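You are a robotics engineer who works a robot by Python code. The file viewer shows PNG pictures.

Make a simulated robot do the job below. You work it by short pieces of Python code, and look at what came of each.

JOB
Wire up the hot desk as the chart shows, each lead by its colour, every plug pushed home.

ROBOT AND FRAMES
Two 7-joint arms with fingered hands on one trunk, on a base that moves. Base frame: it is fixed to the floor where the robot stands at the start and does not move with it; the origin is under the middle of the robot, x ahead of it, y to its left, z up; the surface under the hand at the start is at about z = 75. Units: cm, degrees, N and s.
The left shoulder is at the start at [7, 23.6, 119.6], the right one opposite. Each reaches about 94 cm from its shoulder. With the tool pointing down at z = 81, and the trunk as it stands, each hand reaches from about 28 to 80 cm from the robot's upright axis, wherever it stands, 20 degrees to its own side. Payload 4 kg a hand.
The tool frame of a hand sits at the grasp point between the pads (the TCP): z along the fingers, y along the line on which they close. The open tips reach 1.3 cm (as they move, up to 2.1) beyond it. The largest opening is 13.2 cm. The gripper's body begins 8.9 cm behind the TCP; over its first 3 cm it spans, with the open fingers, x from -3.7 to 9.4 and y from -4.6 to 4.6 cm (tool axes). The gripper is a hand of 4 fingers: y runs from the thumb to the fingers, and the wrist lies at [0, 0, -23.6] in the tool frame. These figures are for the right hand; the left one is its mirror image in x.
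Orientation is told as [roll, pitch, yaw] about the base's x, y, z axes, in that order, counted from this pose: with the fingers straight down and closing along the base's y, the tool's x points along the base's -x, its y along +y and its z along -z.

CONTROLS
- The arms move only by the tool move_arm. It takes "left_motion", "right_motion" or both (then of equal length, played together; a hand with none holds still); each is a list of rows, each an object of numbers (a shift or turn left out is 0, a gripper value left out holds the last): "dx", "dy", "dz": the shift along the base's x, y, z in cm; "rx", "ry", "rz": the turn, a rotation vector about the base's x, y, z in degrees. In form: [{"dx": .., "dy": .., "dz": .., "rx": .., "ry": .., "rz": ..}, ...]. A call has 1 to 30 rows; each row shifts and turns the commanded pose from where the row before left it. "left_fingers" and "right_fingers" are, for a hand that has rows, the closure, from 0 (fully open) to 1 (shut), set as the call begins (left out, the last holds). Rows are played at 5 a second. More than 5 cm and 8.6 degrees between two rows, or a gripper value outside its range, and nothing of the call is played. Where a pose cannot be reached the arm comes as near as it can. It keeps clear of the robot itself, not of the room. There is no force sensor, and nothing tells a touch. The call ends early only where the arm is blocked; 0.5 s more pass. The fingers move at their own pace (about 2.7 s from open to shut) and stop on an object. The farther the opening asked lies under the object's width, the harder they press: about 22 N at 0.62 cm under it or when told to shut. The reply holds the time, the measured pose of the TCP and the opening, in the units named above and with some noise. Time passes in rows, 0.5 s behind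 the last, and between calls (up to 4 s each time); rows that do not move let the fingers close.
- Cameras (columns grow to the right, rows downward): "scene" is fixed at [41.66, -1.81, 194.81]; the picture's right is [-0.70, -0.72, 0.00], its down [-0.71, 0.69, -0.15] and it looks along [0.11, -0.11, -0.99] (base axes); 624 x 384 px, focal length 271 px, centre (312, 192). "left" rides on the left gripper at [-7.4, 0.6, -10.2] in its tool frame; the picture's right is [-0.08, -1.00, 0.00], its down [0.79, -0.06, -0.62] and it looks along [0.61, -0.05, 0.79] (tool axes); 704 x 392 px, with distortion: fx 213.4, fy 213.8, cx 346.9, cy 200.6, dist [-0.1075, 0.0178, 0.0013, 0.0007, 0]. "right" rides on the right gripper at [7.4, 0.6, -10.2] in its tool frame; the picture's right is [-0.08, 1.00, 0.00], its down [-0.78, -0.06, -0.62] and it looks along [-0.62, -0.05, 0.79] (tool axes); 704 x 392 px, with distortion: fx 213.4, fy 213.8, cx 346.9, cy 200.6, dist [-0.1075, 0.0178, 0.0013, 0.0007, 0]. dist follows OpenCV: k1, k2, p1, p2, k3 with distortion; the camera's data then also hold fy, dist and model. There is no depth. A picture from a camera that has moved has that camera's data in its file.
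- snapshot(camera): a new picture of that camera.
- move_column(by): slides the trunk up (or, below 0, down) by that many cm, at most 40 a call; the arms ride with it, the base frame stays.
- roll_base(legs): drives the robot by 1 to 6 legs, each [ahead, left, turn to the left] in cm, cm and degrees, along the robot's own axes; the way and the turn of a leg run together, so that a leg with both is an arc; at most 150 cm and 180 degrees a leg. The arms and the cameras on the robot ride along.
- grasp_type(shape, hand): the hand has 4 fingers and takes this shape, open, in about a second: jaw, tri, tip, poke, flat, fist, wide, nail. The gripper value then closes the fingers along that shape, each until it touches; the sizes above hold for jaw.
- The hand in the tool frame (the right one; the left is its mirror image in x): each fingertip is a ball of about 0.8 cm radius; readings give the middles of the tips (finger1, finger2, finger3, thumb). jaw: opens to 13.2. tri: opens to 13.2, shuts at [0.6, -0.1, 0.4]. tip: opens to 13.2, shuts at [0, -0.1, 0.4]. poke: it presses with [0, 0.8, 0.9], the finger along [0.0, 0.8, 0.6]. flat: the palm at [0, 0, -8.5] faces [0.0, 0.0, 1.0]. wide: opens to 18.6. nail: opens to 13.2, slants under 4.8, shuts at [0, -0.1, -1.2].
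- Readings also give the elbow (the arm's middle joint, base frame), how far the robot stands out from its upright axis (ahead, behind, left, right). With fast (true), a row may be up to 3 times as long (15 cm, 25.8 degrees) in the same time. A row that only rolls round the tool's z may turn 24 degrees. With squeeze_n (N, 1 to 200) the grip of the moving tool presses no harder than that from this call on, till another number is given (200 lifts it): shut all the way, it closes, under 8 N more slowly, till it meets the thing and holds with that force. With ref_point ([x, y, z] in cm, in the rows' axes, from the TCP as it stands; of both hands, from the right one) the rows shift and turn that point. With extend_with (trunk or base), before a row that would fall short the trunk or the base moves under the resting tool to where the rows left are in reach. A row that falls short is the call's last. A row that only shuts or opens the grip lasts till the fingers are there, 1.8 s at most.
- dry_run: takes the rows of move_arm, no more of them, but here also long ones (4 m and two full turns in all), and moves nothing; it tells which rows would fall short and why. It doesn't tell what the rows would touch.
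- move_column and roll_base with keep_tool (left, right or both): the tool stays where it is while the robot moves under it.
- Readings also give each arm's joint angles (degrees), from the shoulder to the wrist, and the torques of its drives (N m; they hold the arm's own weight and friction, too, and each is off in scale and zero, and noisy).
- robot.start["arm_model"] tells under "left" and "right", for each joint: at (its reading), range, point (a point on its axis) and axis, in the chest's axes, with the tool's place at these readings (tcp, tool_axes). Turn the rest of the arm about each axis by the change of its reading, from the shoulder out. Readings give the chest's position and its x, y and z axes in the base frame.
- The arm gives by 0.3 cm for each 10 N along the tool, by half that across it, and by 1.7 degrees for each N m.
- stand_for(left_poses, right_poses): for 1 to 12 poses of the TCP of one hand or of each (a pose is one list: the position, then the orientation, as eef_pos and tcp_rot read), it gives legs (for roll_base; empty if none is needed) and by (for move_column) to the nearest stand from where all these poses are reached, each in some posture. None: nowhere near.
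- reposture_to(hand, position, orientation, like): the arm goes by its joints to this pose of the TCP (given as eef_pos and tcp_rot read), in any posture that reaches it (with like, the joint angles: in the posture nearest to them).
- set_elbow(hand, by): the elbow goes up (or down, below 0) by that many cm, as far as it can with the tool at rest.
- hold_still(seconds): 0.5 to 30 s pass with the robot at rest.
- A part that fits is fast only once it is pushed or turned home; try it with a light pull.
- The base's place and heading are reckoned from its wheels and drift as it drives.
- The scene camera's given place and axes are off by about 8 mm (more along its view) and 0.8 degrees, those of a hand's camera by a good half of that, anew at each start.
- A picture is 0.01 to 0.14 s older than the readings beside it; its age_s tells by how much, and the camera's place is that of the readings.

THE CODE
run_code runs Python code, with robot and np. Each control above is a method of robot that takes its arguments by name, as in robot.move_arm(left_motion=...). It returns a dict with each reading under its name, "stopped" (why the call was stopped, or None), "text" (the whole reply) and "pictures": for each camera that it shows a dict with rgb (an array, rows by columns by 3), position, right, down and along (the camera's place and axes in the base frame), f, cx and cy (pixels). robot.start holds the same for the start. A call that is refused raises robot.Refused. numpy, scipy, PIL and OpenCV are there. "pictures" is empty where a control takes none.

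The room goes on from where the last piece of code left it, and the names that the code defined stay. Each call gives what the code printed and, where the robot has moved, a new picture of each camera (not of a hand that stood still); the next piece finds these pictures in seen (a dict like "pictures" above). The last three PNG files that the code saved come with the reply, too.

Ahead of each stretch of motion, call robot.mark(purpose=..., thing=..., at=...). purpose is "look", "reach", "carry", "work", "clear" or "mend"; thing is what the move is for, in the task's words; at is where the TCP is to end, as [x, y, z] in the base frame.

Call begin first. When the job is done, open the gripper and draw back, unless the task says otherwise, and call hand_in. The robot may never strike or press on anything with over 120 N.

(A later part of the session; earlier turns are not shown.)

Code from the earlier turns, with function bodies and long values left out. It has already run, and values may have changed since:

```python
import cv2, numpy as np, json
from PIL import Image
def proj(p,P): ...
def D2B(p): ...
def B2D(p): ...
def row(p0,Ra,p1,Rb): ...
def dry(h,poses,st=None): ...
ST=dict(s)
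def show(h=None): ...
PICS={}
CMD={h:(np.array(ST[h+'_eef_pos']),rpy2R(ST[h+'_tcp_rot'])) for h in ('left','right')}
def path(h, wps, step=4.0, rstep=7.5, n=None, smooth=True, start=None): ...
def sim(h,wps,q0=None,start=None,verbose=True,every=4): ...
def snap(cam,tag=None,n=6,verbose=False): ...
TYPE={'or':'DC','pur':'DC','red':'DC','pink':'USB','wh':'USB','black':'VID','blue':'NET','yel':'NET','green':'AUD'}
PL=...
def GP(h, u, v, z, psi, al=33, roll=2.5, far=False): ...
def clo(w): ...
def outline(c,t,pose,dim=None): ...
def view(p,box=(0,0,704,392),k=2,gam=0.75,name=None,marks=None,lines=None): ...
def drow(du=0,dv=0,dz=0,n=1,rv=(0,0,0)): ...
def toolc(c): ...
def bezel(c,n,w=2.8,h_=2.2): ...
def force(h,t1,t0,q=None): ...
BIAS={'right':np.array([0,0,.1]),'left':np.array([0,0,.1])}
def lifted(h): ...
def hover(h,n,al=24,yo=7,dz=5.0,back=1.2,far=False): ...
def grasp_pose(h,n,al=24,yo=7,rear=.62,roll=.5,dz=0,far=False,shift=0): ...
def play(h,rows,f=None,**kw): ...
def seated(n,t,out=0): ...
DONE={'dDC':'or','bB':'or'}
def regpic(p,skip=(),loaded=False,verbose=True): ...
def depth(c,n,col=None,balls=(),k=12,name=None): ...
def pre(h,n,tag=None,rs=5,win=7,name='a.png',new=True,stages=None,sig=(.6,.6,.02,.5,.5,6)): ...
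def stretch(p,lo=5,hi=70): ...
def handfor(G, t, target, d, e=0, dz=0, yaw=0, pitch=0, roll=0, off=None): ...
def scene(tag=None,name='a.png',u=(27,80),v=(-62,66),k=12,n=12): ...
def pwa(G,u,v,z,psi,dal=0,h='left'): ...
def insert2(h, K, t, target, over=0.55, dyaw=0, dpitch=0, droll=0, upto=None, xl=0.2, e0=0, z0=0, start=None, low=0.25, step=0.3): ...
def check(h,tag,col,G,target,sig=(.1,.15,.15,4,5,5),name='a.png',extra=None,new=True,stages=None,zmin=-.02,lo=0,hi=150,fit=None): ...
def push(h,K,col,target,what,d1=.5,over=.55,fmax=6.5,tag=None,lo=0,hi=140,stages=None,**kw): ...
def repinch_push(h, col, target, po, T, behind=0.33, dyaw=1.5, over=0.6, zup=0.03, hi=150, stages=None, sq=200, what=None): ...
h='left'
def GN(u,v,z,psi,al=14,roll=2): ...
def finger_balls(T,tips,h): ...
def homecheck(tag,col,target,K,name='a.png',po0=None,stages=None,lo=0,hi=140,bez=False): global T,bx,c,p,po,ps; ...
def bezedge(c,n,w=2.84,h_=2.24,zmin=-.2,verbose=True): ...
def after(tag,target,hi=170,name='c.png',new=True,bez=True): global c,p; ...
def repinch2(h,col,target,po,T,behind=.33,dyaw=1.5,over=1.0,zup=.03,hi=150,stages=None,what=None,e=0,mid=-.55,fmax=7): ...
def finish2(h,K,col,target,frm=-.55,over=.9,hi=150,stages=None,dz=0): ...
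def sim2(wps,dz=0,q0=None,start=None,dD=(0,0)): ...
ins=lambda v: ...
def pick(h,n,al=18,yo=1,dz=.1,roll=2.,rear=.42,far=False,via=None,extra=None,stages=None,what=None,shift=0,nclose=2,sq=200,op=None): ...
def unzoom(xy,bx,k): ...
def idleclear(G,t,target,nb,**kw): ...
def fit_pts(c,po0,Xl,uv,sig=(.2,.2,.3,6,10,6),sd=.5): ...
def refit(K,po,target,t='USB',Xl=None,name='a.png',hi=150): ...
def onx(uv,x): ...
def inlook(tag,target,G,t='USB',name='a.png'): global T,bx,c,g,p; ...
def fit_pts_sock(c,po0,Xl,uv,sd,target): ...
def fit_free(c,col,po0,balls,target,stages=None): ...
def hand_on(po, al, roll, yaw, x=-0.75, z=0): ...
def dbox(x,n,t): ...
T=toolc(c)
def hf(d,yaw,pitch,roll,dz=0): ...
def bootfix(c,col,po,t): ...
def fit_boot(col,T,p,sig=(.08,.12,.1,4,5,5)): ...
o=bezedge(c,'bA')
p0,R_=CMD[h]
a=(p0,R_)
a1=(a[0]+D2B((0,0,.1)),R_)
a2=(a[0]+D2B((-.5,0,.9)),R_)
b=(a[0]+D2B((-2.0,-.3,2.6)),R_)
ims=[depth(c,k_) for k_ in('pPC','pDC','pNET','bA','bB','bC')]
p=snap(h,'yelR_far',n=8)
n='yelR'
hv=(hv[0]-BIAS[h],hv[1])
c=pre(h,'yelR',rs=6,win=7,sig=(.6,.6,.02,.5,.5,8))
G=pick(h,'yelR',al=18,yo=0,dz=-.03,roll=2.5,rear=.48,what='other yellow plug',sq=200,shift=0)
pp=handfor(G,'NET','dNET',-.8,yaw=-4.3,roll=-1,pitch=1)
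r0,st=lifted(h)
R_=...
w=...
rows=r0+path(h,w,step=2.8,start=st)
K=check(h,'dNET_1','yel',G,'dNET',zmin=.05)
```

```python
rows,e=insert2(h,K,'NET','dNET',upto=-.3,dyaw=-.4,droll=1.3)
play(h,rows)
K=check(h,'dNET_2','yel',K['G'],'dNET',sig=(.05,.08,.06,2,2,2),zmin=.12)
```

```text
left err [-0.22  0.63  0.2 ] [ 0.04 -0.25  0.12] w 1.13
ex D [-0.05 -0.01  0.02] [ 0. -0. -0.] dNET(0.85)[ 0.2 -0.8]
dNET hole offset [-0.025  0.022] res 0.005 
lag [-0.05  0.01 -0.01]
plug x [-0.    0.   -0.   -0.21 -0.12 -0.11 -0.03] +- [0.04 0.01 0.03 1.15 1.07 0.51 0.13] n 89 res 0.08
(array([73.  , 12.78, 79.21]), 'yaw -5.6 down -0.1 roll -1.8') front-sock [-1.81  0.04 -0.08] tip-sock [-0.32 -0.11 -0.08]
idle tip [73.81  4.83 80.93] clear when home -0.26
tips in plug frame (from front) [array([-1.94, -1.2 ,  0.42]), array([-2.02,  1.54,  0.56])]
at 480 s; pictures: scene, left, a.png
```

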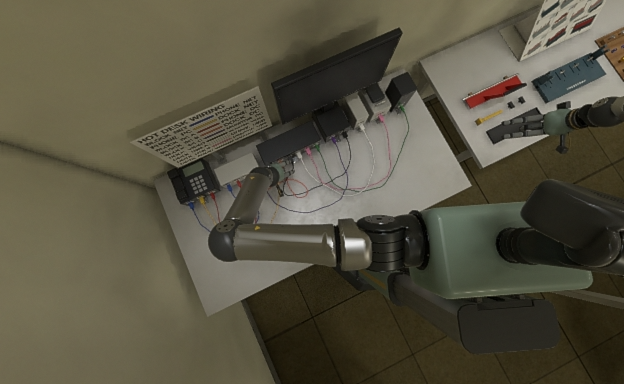

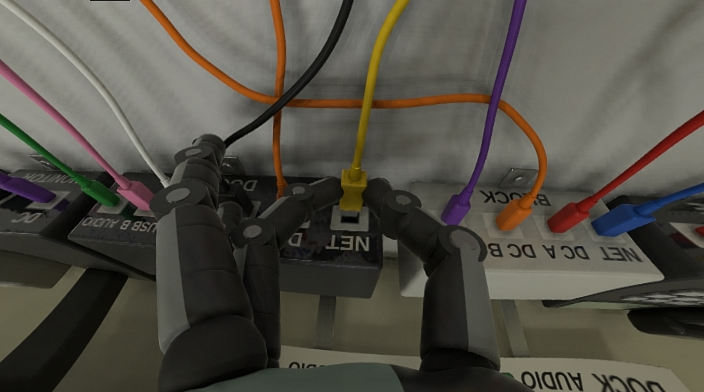

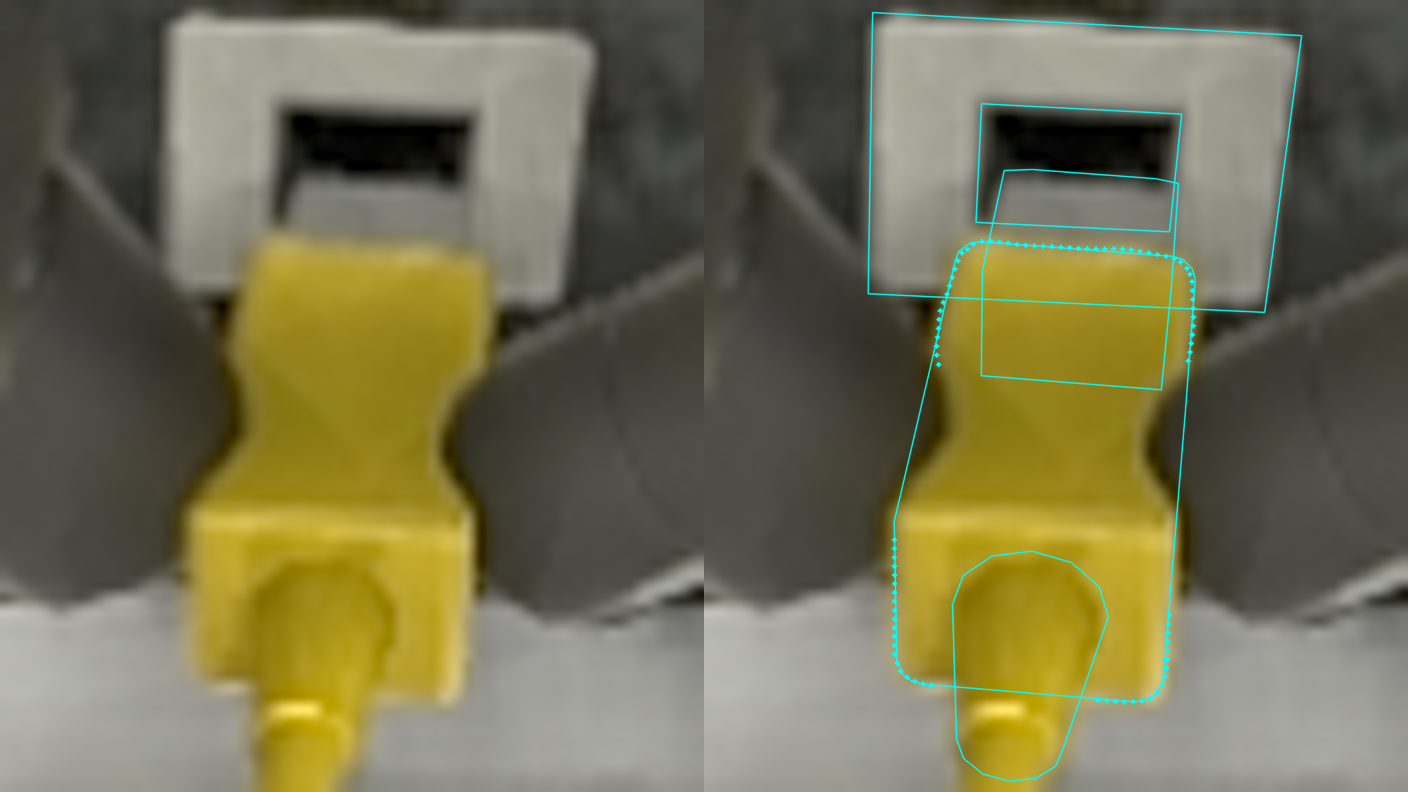

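```python
push(h,K,'yel','dNET','yellow plug into DOCK NET',low=.12,over=1.05,fmax=7,d1=.6,z0=.02,e0=-.02,xl=.3,hi=150)
print([B2D(T[0]+T[1]@p['tips'][i]).round(2) for i in range(4)])
```

```text
left err [-0.17  0.58  0.11] [ 0.15 -0.16  0.05] w 1.14
entry force [ 2.7 -0.9 -3.3] lag [ 0.05 -0.05 -0.09]
left err [-1.12  0.78  0.05] [ 0.37  0.22 -0.39] w 1.13
home force [13.3 -0.1 -5.2] [[-2.28, 7.84, 0.42], [-0.03, 1.09, 0.54], [2.35, 7.8, 0.32], [0.01, -1.47, 0.3]]
ex D [-1.03  0.25 -0.08] [0. 0. 0.] 
lag [-0.97  0.24 -0.08]
if no slip: front [ 0.04 -0.05 -0.2 ]
dNET (array([74.58, 12.69, 79.31]), 'yaw -2.6 down -0.7 roll -1.2') front-sock [-0.24  0.02  0.04] +- 0.08 bias -0.68 n 97 res 0.35
tips in plug frame (from front) [array([-1.73, -1.14,  0.23]), array([-1.6 ,  1.43,  0.39]), array([ 0.1 , -7.94,  1.29]), array([-4.34, -7.75, -0.01])]
[array([71.19,  5.09, 79.43]), array([74.1 , 11.59, 79.57]), array([75.61,  4.73, 80.78]), array([74.35, 14.14, 79.67])]
at 484 s; pictures: scene, left, a.png
```

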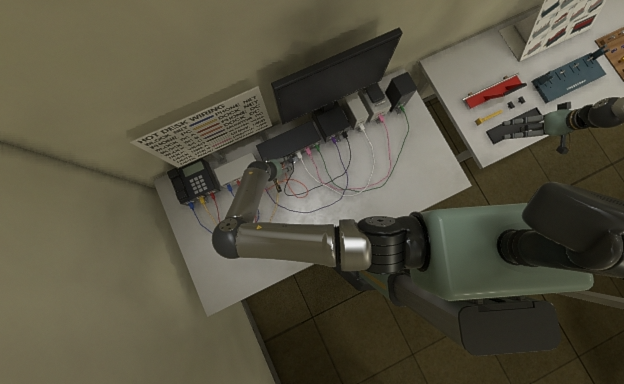

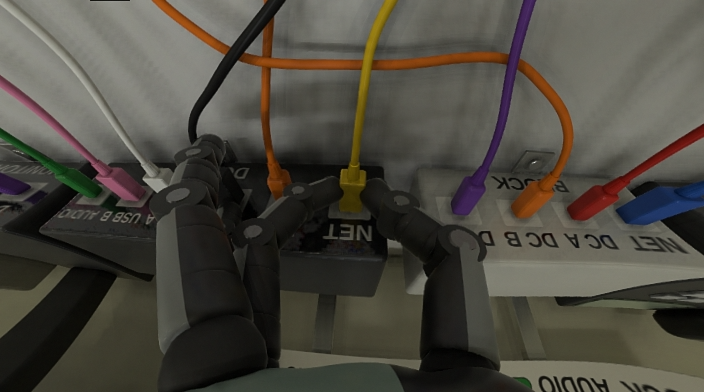

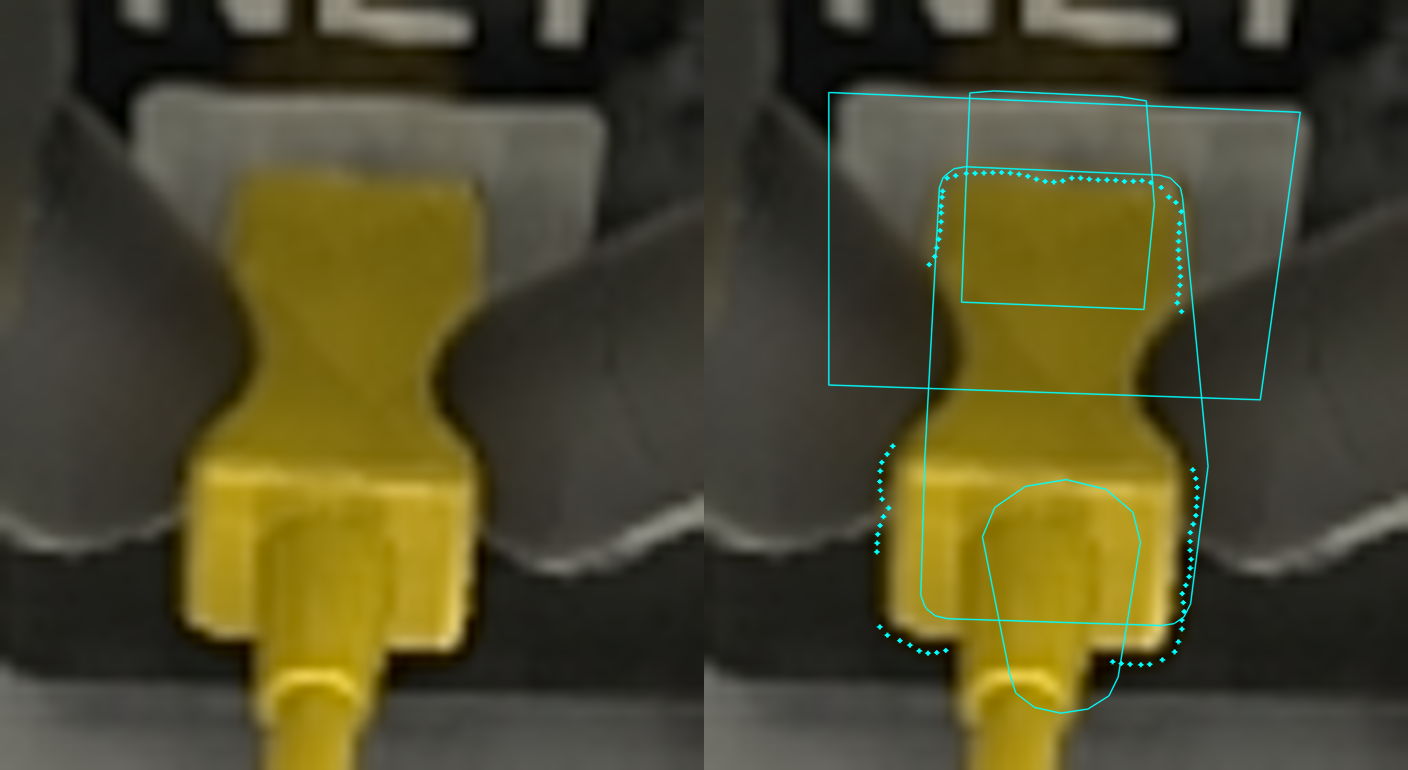

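```python
DONE['dNET']='yel'
play(h,drow(dv=-.17,du=.07)+drow(dv=-.17,du=.07));print('force',force(h,ST[h+'_joint torques'],K['t0'])[0])
p=snap(h,'dNET_home2',n=8);c=regpic(p,['dNET'],True);o=bezedge(c,'dNET');c['position']=c['position']-D2B((0,o[0],o[1]));depth(c,'dNET',balls=finger_balls(toolc(c),p['tips'],h))
play(h,drow(du=-1.12,dv=.12))
p0,R_=CMD[h];a=(p0,R_);a1=(a[0]+D2B((0,0,.15)),R_);a2=(a[0]+D2B((-.4,.1,1.0)),R_);b=(a[0]+D2B((-2.0,.35,2.8)),R_)
robot.mark(purpose='clear',thing='yellow plug in DOCK NET',at=b[0].tolist())
play(h,[row(*a,*a1),row(*a1,*a2),row(*a2,*b)],clo(2.4))
p=snap(h,'dNET_after',n=12);c=regpic(p,['dNET']);o=bezedge(c,'dNET');c['position']=c['position']-D2B((0,o[0],o[1]))
ims=[depth(c,k_) for k_ in('dNET','bC','bB','bA','bNET','dUB')]
Image.fromarray(np.vstack([np.hstack([cv2.resize(i,(450,450)) for i in ims[j:j+3]]) for j in(0,3)])).save('b.png')
```

```text
left err [-1.36  1.04  0.07] [ 0.37  0.22 -0.39] w 1.13
clock: 484.5
left_eef_pos: [74.24, -11.07, 79.99]
left_tcp_rot: [3.2, 15.9, 156.6]
left_grip_width: 1.13
left_shape: tip
left_fingertips: [[-2.28, 7.84, 0.42], [-0.03, 1.09, 0.54], [2.27, 7.74, 0.38], [0.01, -1.47, 0.3]]
left_joint angles: [22.8, 84.0, -65.2, 97.7, -32.5, -13.8, 20.8]
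left_joint torques: [15.46, 16.44, 10.38, 0.61, 4.02, -0.58, -0.06]
left_elbow: [54.93, 10.98, 128.87]
right_eef_pos: [15.4, -82.49, 107.47]
right_tcp_rot: [2.7, -12.1, -40.4]
right_grip_width: 2.48
right_shape: tip
right_fingertips: [[2.26, 10.31, -1.22], [-0.07, 1.99, 0.51], [-2.26, 10.16, -1.2], [-0.06, -2.23, 0.25]]
right_joint angles: [114.4, 86.3, -106.7, 130.9, -84.4, -0.3, 44.6]
right_joint torques: [8.99, -6.02, 8.02, -1.29, 0.56, -0.18, 0.02]
right_elbow: [-18.34, -78.5, 135.94]
left joints allow a turn about the tool's z of: [190.0, -150.0]
trunk travel left (down, up): [-82.5, 11.5]
robot x, y, 
Traceback (most recent call last):
  File "code343", line 2, in <module>
    play(h,drow(dv=-.17,du=.07)+drow(dv=-.17,du=.07));print('force',force(h,ST[h+'_joint torques'],K['t0'])[0])
    ~~~~^^^^^^^^^^^^^^^^^^^^^^^^^^^^^^^^^^^^^^^^^^^^^
  File "code64", line 40, in play
    if r.get('stopped') or np.abs(e[0]).max()>1.3 or np.abs(e[1]).max()>4: print(r['text'][:900]);raise RuntimeError('move fell short')
                                                                                                  ^^^^^^^^^^^^^^^^^^^^^^^^^^^^^^^^^^^^^
RuntimeError: move fell short
at 484 s; pictures: scene
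```

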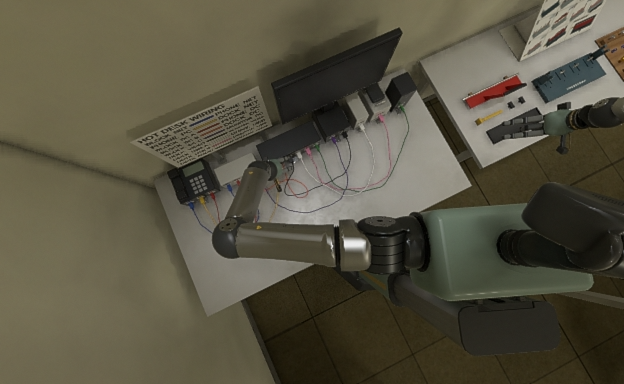

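```python
print('force',force(h,ST[h+'_joint torques'],K['t0'])[0])
p=snap(h,'dNET_home2',n=8);c=regpic(p,['dNET'],True);o=bezedge(c,'dNET');c['position']=c['position']-D2B((0,o[0],o[1]));depth(c,'dNET',balls=finger_balls(toolc(c),p['tips'],h))
play(h,drow(du=-1.12,dv=.3))
p0,R_=CMD[h];a=(p0,R_);a1=(a[0]+D2B((0,0,.15)),R_);a2=(a[0]+D2B((-.4,.1,1.0)),R_);b=(a[0]+D2B((-2.0,.35,2.8)),R_)
robot.mark(purpose='clear',thing='yellow plug in DOCK NET',at=b[0].tolist())
play(h,[row(*a,*a1),row(*a1,*a2),row(*a2,*b)],clo(2.5))
p=snap(h,'dNET_after',n=12);c=regpic(p,['dNET']);o=bezedge(c,'dNET');c['position']=c['position']-D2B((0,o[0],o[1]))
ims=[depth(c,k_) for k_ in('dNET','bC','bB','bA','bNET','dUB')]
Image.fromarray(np.vstack([np.hstack([cv2.resize(i,(450,450)) for i in ims[j:j+3]]) for j in(0,3)])).save('b.png')
```

```text
force [14.4 -4.1 -7.3]
ex D [-1.14  0.47 -0.2 ] [0. 0. 0.] 
dNET bezel offset [-0.092 -0.054] size -0.053 res 0.012
dNET (array([74.7 , 12.68, 79.23]), 'yaw -1.8 down -2.2 roll 0.4') front-sock [-0.12  0.03 -0.01] +- 0.08 bias -0.02 n 95 res 0.09
left err [-0.25  0.75  0.16] [ 0.34 -0.17 -0.19] w 1.11
left err [-0.2   0.75  0.4 ] [ 0.12 -0.46  0.15] w 2.59
ex D [-0.11  0.11  0.02] [0. 0. 0.] 
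dNET bezel offset [-0.046 -0.002] size -0.013 res 0.005
dNET (array([74.73, 12.59, 79.32]), 'yaw -0.2 down 1.1 roll 0.3') front-sock [-0.08 -0.03  0.01] +- 0.08 bias -0.04 n 112 res 0.13
bC (array([74.73, 19.96, 79.24]), 'yaw 0.8 down -1.0 roll 2.2') front-sock [-0.15 -0.03 -0.03] +- 0.08 bias 0.19 n 94 res 0.07
bB (array([74.75, 24.27, 79.28]), 'yaw 3.8 down 1.2 roll -3.5') front-sock [-0.16 -0.06 -0.03] +- 0.06 bias 0.03 n 97 res 0.05
bA (array([74.8 , 28.7 , 79.27]), 'yaw 2.9 down 0.7 roll 1.6') front-sock [-0.14 -0.04 -0.04] +- 0.05 bias 0.04 n 102 res 0.04
bNET (array([74.86, 33.18, 79.25]), 'yaw -0.3 down -0.2 roll 0.1') front-sock [-0.07 -0.03 -0.04] +- 0.05 bias -0.18 n 131 res 0.09
dUB (array([74.7 , -4.99, 79.29]), 'yaw -0.2 down 0.0 roll 0.0') front-sock [0. 0. 0.] +- 0.4 bias 0.0 n 0 res nan
at 487 s; pictures: scene, left, b.png
```

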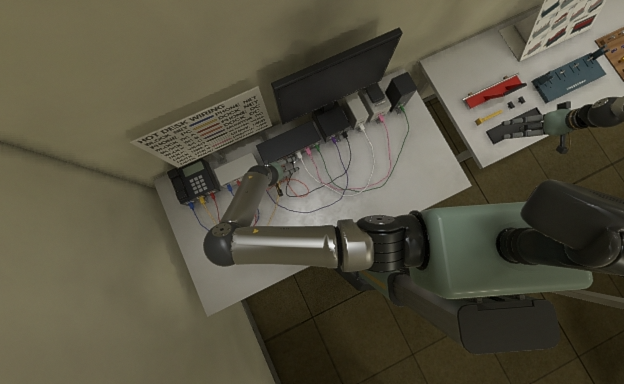

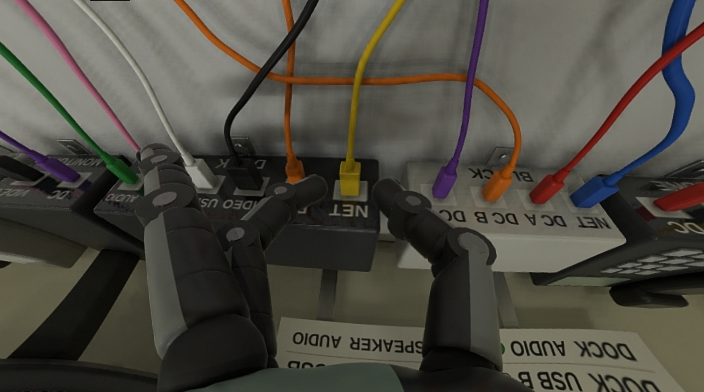

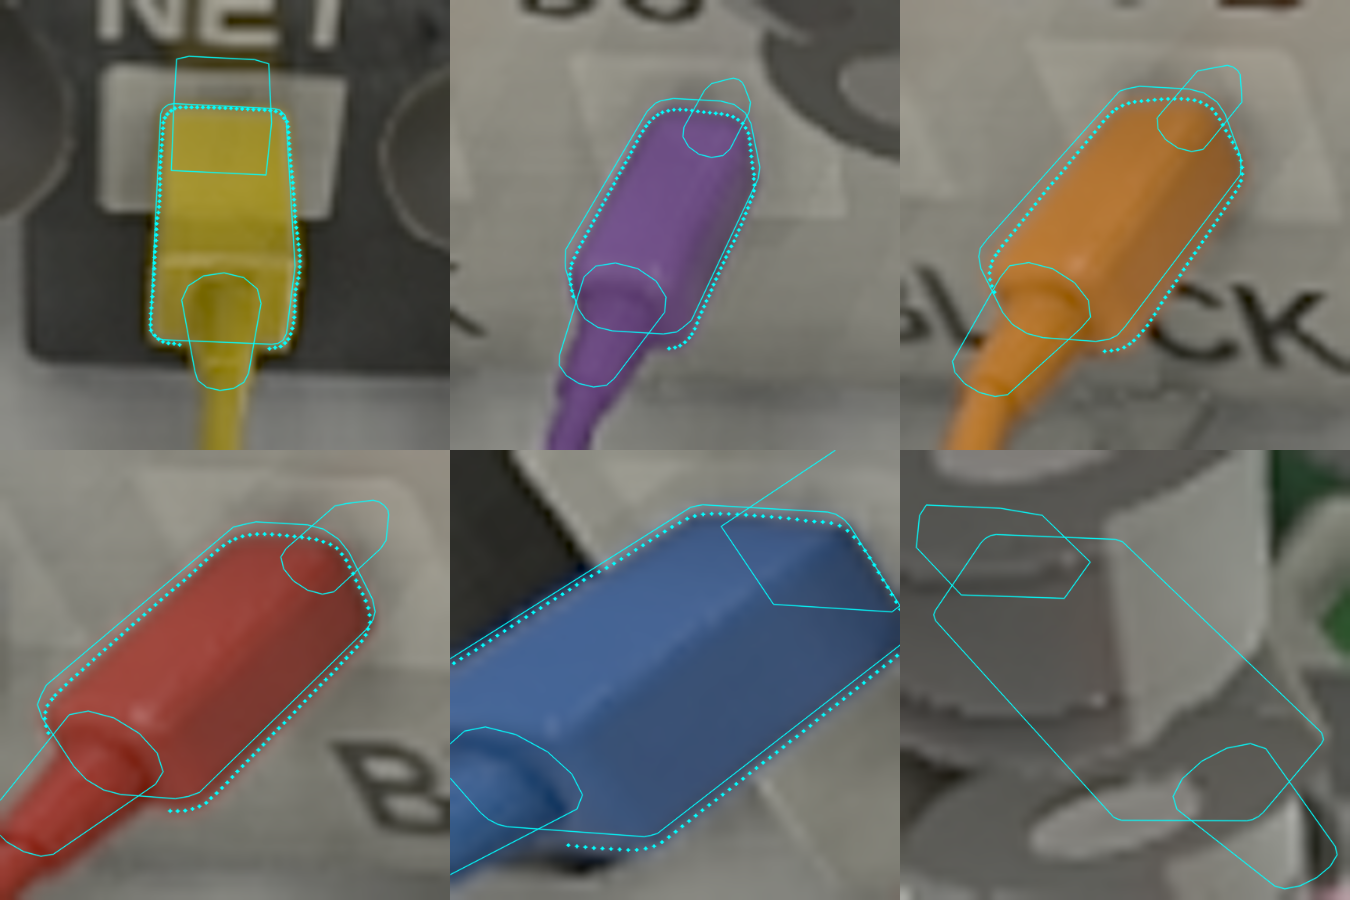

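```python
wps=[GP(h,66,13,87.5,-4,20),GP(h,52,12,94,-4,32)]
print(dry(h,wps,ST)['text'][:200]);sim(h,wps)
rows=path(h,wps,step=3,rstep=6);print(len(rows))
robot.mark(purpose='clear',thing='hot desk',at=wps[-1][0].tolist())
play(h,rows+drow(n=3),0.0);show(h)
p=snap(h,'final_left',n=16);c=regpic(p)
Image.fromarray(view(stretch(p,0,170),(0,0,704,392),2.7 if False else 2,gam=.8)).save('b.png')
q=scene('s_final','a.png',u=(27,80),v=(-62,62),k=14,n=20)
```

```text
left hand would fall short: row 2 (row 2: joint 4 at its end (1 is at the shoulder); short by 1.6 cm and 1.0 degrees; the last pose is in reach with the trunk moved by 5.0 cm; with extend_with the rob
0 [ 20.  96. -67. 114. -26. -18.  27.] 0.0 [ 46.  29. 136.]
4 [ -1. 114. -89. 141.  32. -30.   3.] 0.2 [ 45.  28. 145.]
5 [-63. 115. -60. 141.  78. -26.  -9.] 1.9 [ 55.  23. 138.]
8
left err [ 0.68  0.74 -0.28] [ 0.06  0.46 -0.14] w 13.15
left D [52.44 12.78 94.11] rpy [2.9, 31.5, 159.2] w 13.15 q [-12.1, 111.5, -93.1, 143.7, 53.6, -27.6, -9.8] el [ 47.  28. 144.]
ex D [ 0.47  0.07 -0.23] [0. 0. 0.]
at 490 s; pictures: scene, left, b.png, a.png
```

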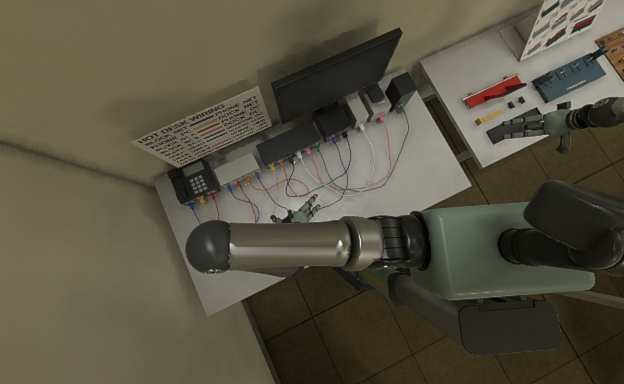

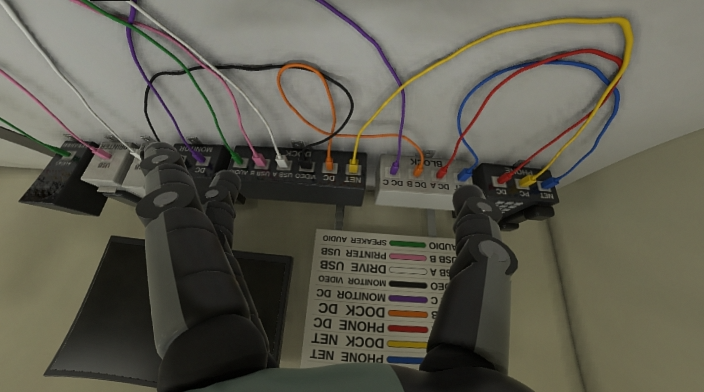

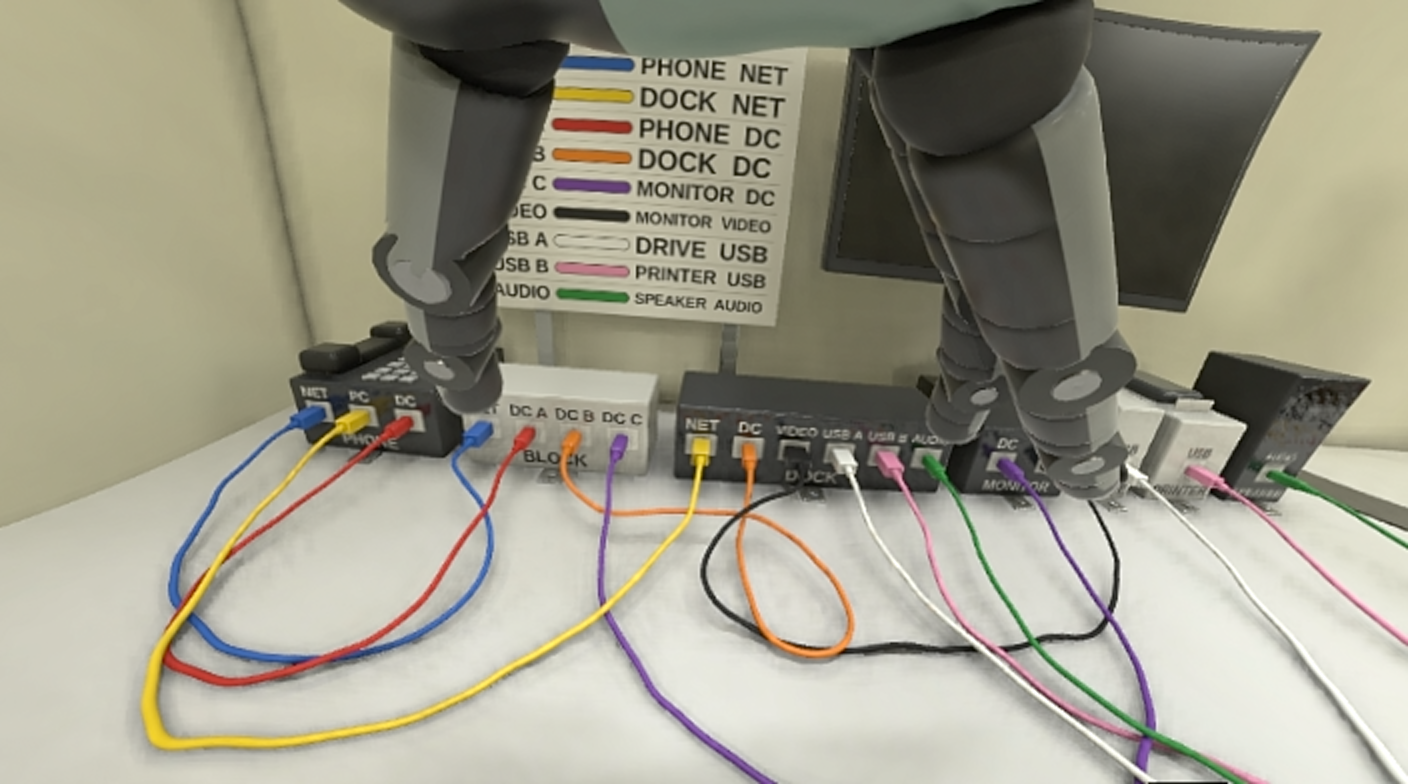

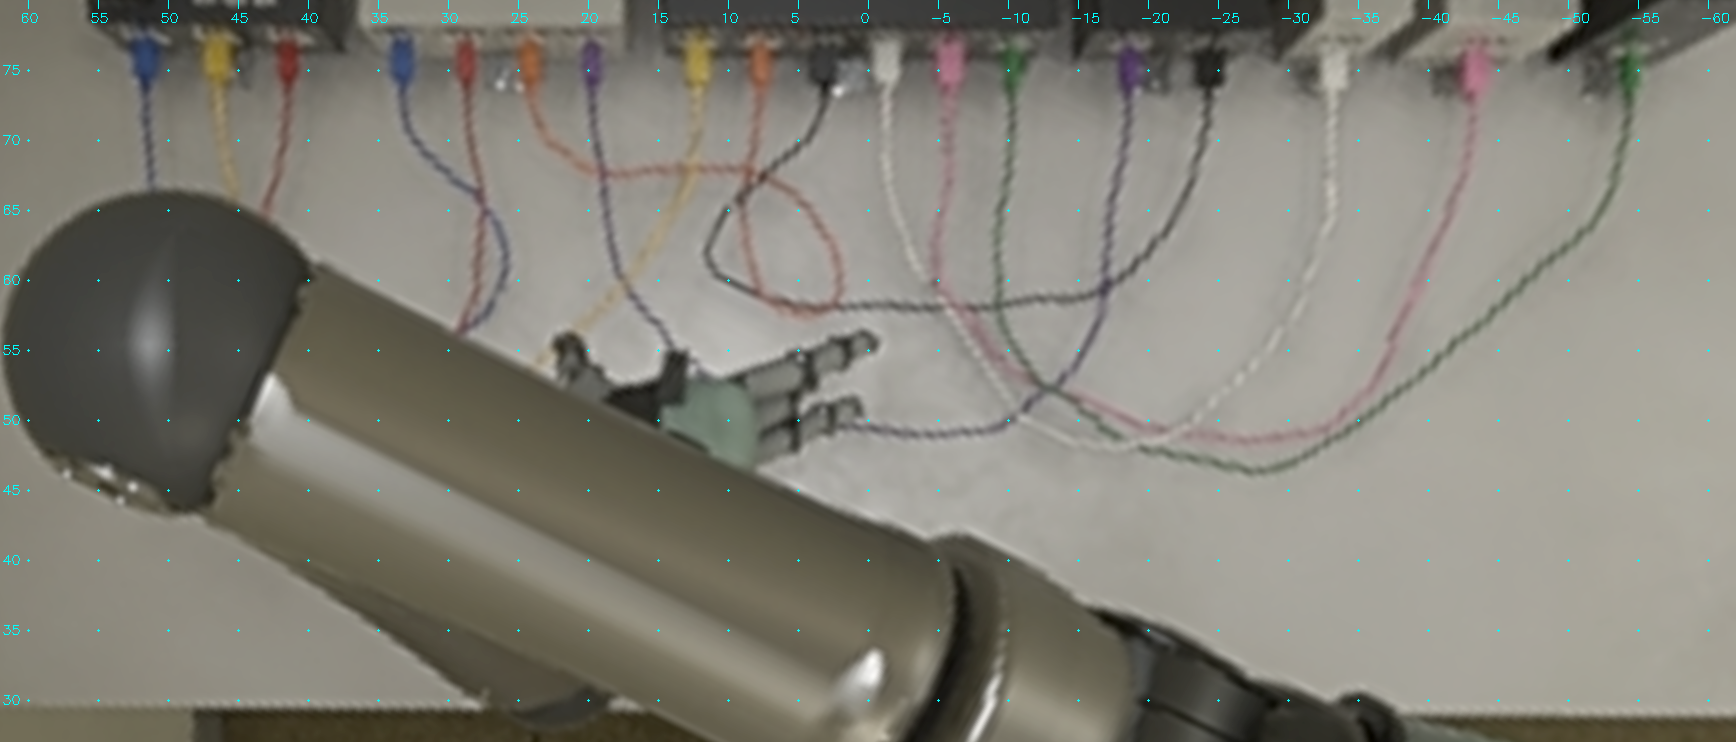

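```python
p=PICS['dNET_after'];c=regpic(p,['dNET']);o=bezedge(c,'dNET');c['position']=c['position']-D2B((0,o[0],o[1]))
ims=[]
for k_ in('dVID','dDC','dUA','dAUD','mDC','mVID'):
    t=TYPE[DONE[k_]];po_=seated(k_,t);u=proj(c,po_[0]);r_=28
    if k_ in('dDC','dAUD','mDC'):depth(c,k_)
    bx=(max(0,round(u[0])-r_),round(u[1])-r_,max(0,round(u[0])-r_)+2*r_,round(u[1])+r_);ps=stretch(p,0,70 if 'VID' in k_ else 170)
    ims.append(np.vstack([view(ps,bx,6,gam=.7),view(ps,bx,6,gam=.7,lines=outline(c,t,po_)+[bezel(c,k_)])]))
Image.fromarray(np.hstack(ims)[:,:1990]).save('a.png')
# all of them in the final picture
p=PICS['final_left'];c=regpic(p,loaded=True)
def joint_reg(c,ks):
    os_=np.array([bezedge(c,k_,verbose=False) for k_ in ks]);return np.median(os_,0)
o=joint_reg(c,['dNET','dDC','dUA','dUB','pDC','pPC']);c['position']=c['position']-D2B((0,o[0],o[1]));print(o)
for k_ in('pNET','pPC','pDC','bNET','bA','bB','bC','dNET','dDC','dUB','dAUD','mDC','prn','spk'):depth(c,k_)
```

```text
ex D [-0.11  0.11  0.02] [0. 0. 0.] 
dNET bezel offset [-0.046 -0.002] size -0.013 res 0.005
dDC (array([74.71,  8.25, 79.26]), 'yaw -1.0 down -0.8 roll 0.2') front-sock [-0.11  0.03 -0.02] +- 0.22 bias -0.02 n 51 res 0.07
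dAUD (array([74.6 , -9.19, 79.31]), 'yaw -6.6 down 2.4 roll -0.9') front-sock [-0.1   0.05 -0.04] +- 0.06 bias -0.08 n 88 res 0.08
mDC (array([ 74.68, -17.5 ,  79.22]), 'yaw -3.2 down -0.3 roll 4.3') front-sock [ 0.01  0.03 -0.06] +- 0.06 bias 0.07 n 108 res 0.08
ex D [ 0.95  0.13 -0.46] [0. 0. 0.] 
[-0.12449662  0.0456892 ]
pNET (array([74.9 , 50.99, 79.25]), 'yaw 3.7 down -0.4 roll 0.5') front-sock [-0.13 -0.03 -0.03] +- 0.12 bias 0.04 n 47 res 0.11
pPC (array([74.86, 45.99, 79.31]), 'yaw 3.9 down 1.6 roll -0.0') front-sock [-0.14 -0.03 -0.02] +- 0.12 bias 0.01 n 46 res 0.13
pDC (array([74.8 , 41.08, 79.23]), 'yaw 0.8 down -1.0 roll -0.5') front-sock [-0.21 -0.02 -0.03] +- 0.14 bias 0.1 n 38 res 0.13
bNET (array([74.84, 33.14, 79.27]), 'yaw 1.8 down 0.1 roll -0.3') front-sock [-0.09 -0.02 -0.02] +- 0.13 bias 0.07 n 45 res 0.08
bA (array([74.78, 28.75, 79.25]), 'yaw 2.2 down -1.4 roll 0.4') front-sock [-0.16 -0.01 -0.01] +- 0.17 bias 0.32 n 34 res 0.11
bB (array([74.7 , 24.33, 79.19]), 'yaw 2.6 down -3.0 roll 0.1') front-sock [-0.22 -0.02 -0.03] +- 0.18 bias 0.15 n 32 res 0.09
bC (array([74.73, 19.99, 79.23]), 'yaw 0.6 down -2.0 roll 1.3') front-sock [-0.16 -0.01 -0.02] +- 0.19 bias 0.25 n 29 res 0.1
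dNET (array([74.74, 12.59, 79.35]), 'yaw 0.4 down 2.5 roll 1.7') front-sock [-0.07 -0.01  0.01] +- 0.18 bias 0.11 n 41 res 0.11
dDC (array([74.65,  8.19, 79.24]), 'yaw -0.2 down -1.6 roll -0.4') front-sock [-0.17 -0.01 -0.01] +- 0.2 bias 0.2 n 28 res 0.07
dUB (array([74.61, -4.95, 79.29]), 'yaw -2.1 down -0.1 roll 0.2') front-sock [-0.09  0.    0.  ] +- 0.14 bias -0.08 n 43 res 0.14
dAUD (array([74.51, -9.38, 79.27]), 'yaw -0.4 down -0.6 roll 0.1') front-sock [-0.17  0.   -0.01] +- 0.15 bias 0.13 n 32 res 0.12
mDC (array([ 74.62, -17.56,  79.23]), 'yaw -1.3 down -1.7 roll 0.5') front-sock [-0.05  0.01 -0.02] +- 0.13 bias 0.06 n 36 res 0.07
prn (array([ 74.58, -41.81,  79.25]), 'yaw -1.8 down -1.2 roll 0.1') front-sock [ 0.09  0.01 -0.01] +- 0.12 bias -0.08 n 48 res 0.09
spk (array([ 74.51, -52.81,  79.29]), 'yaw -0.7 down 0.8 roll 0.0') front-sock [ 0.07  0.01 -0.02] +- 0.1 bias -0.0 n 48 res 0.12
at 490 s; pictures: a.png
```

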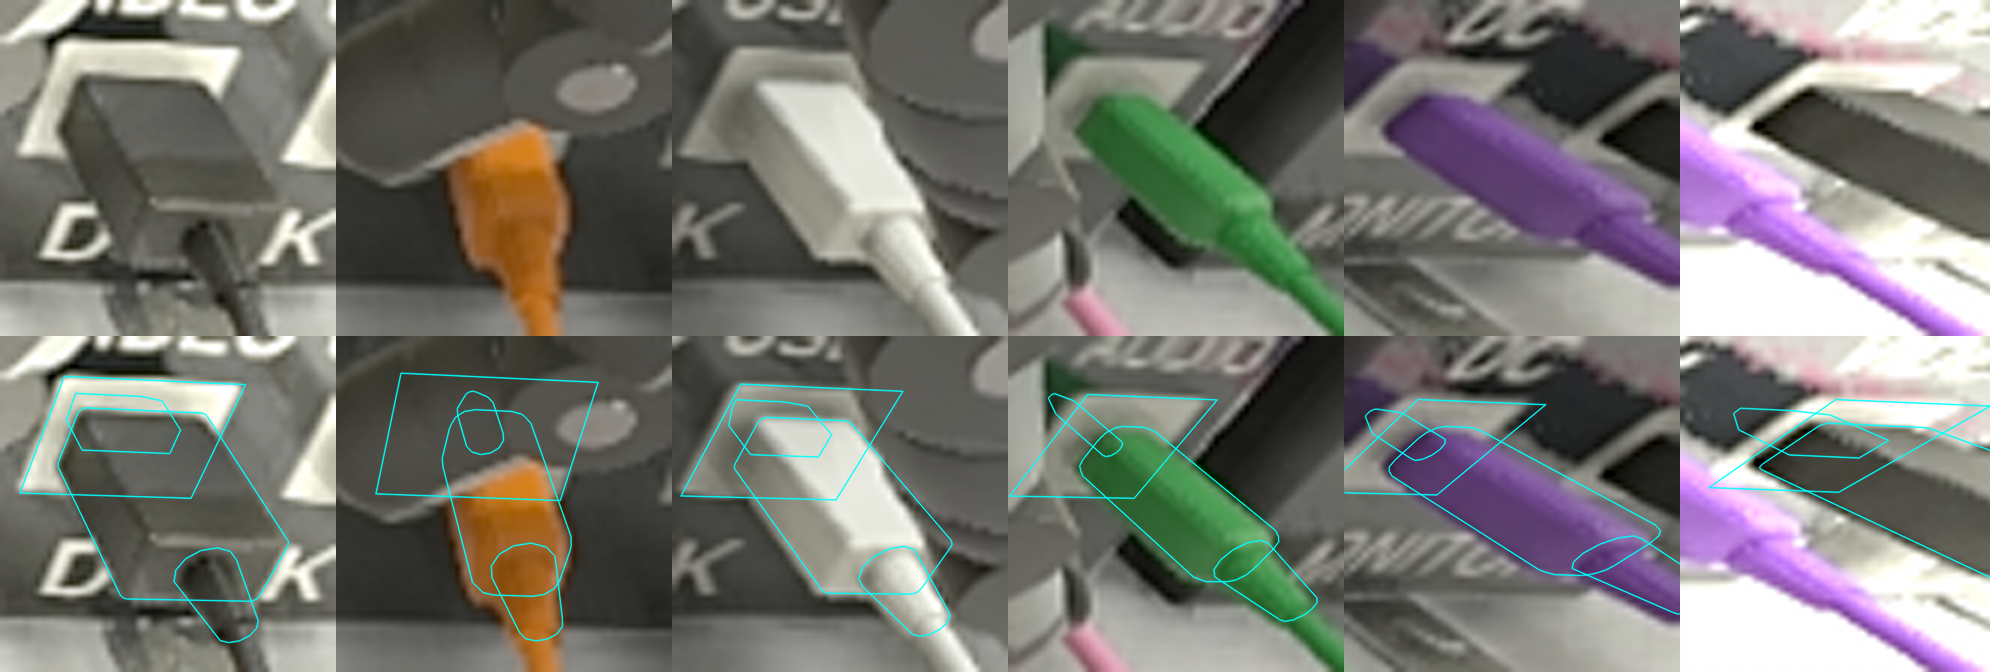

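Request:
hand_in()

```text
Handed in.
```

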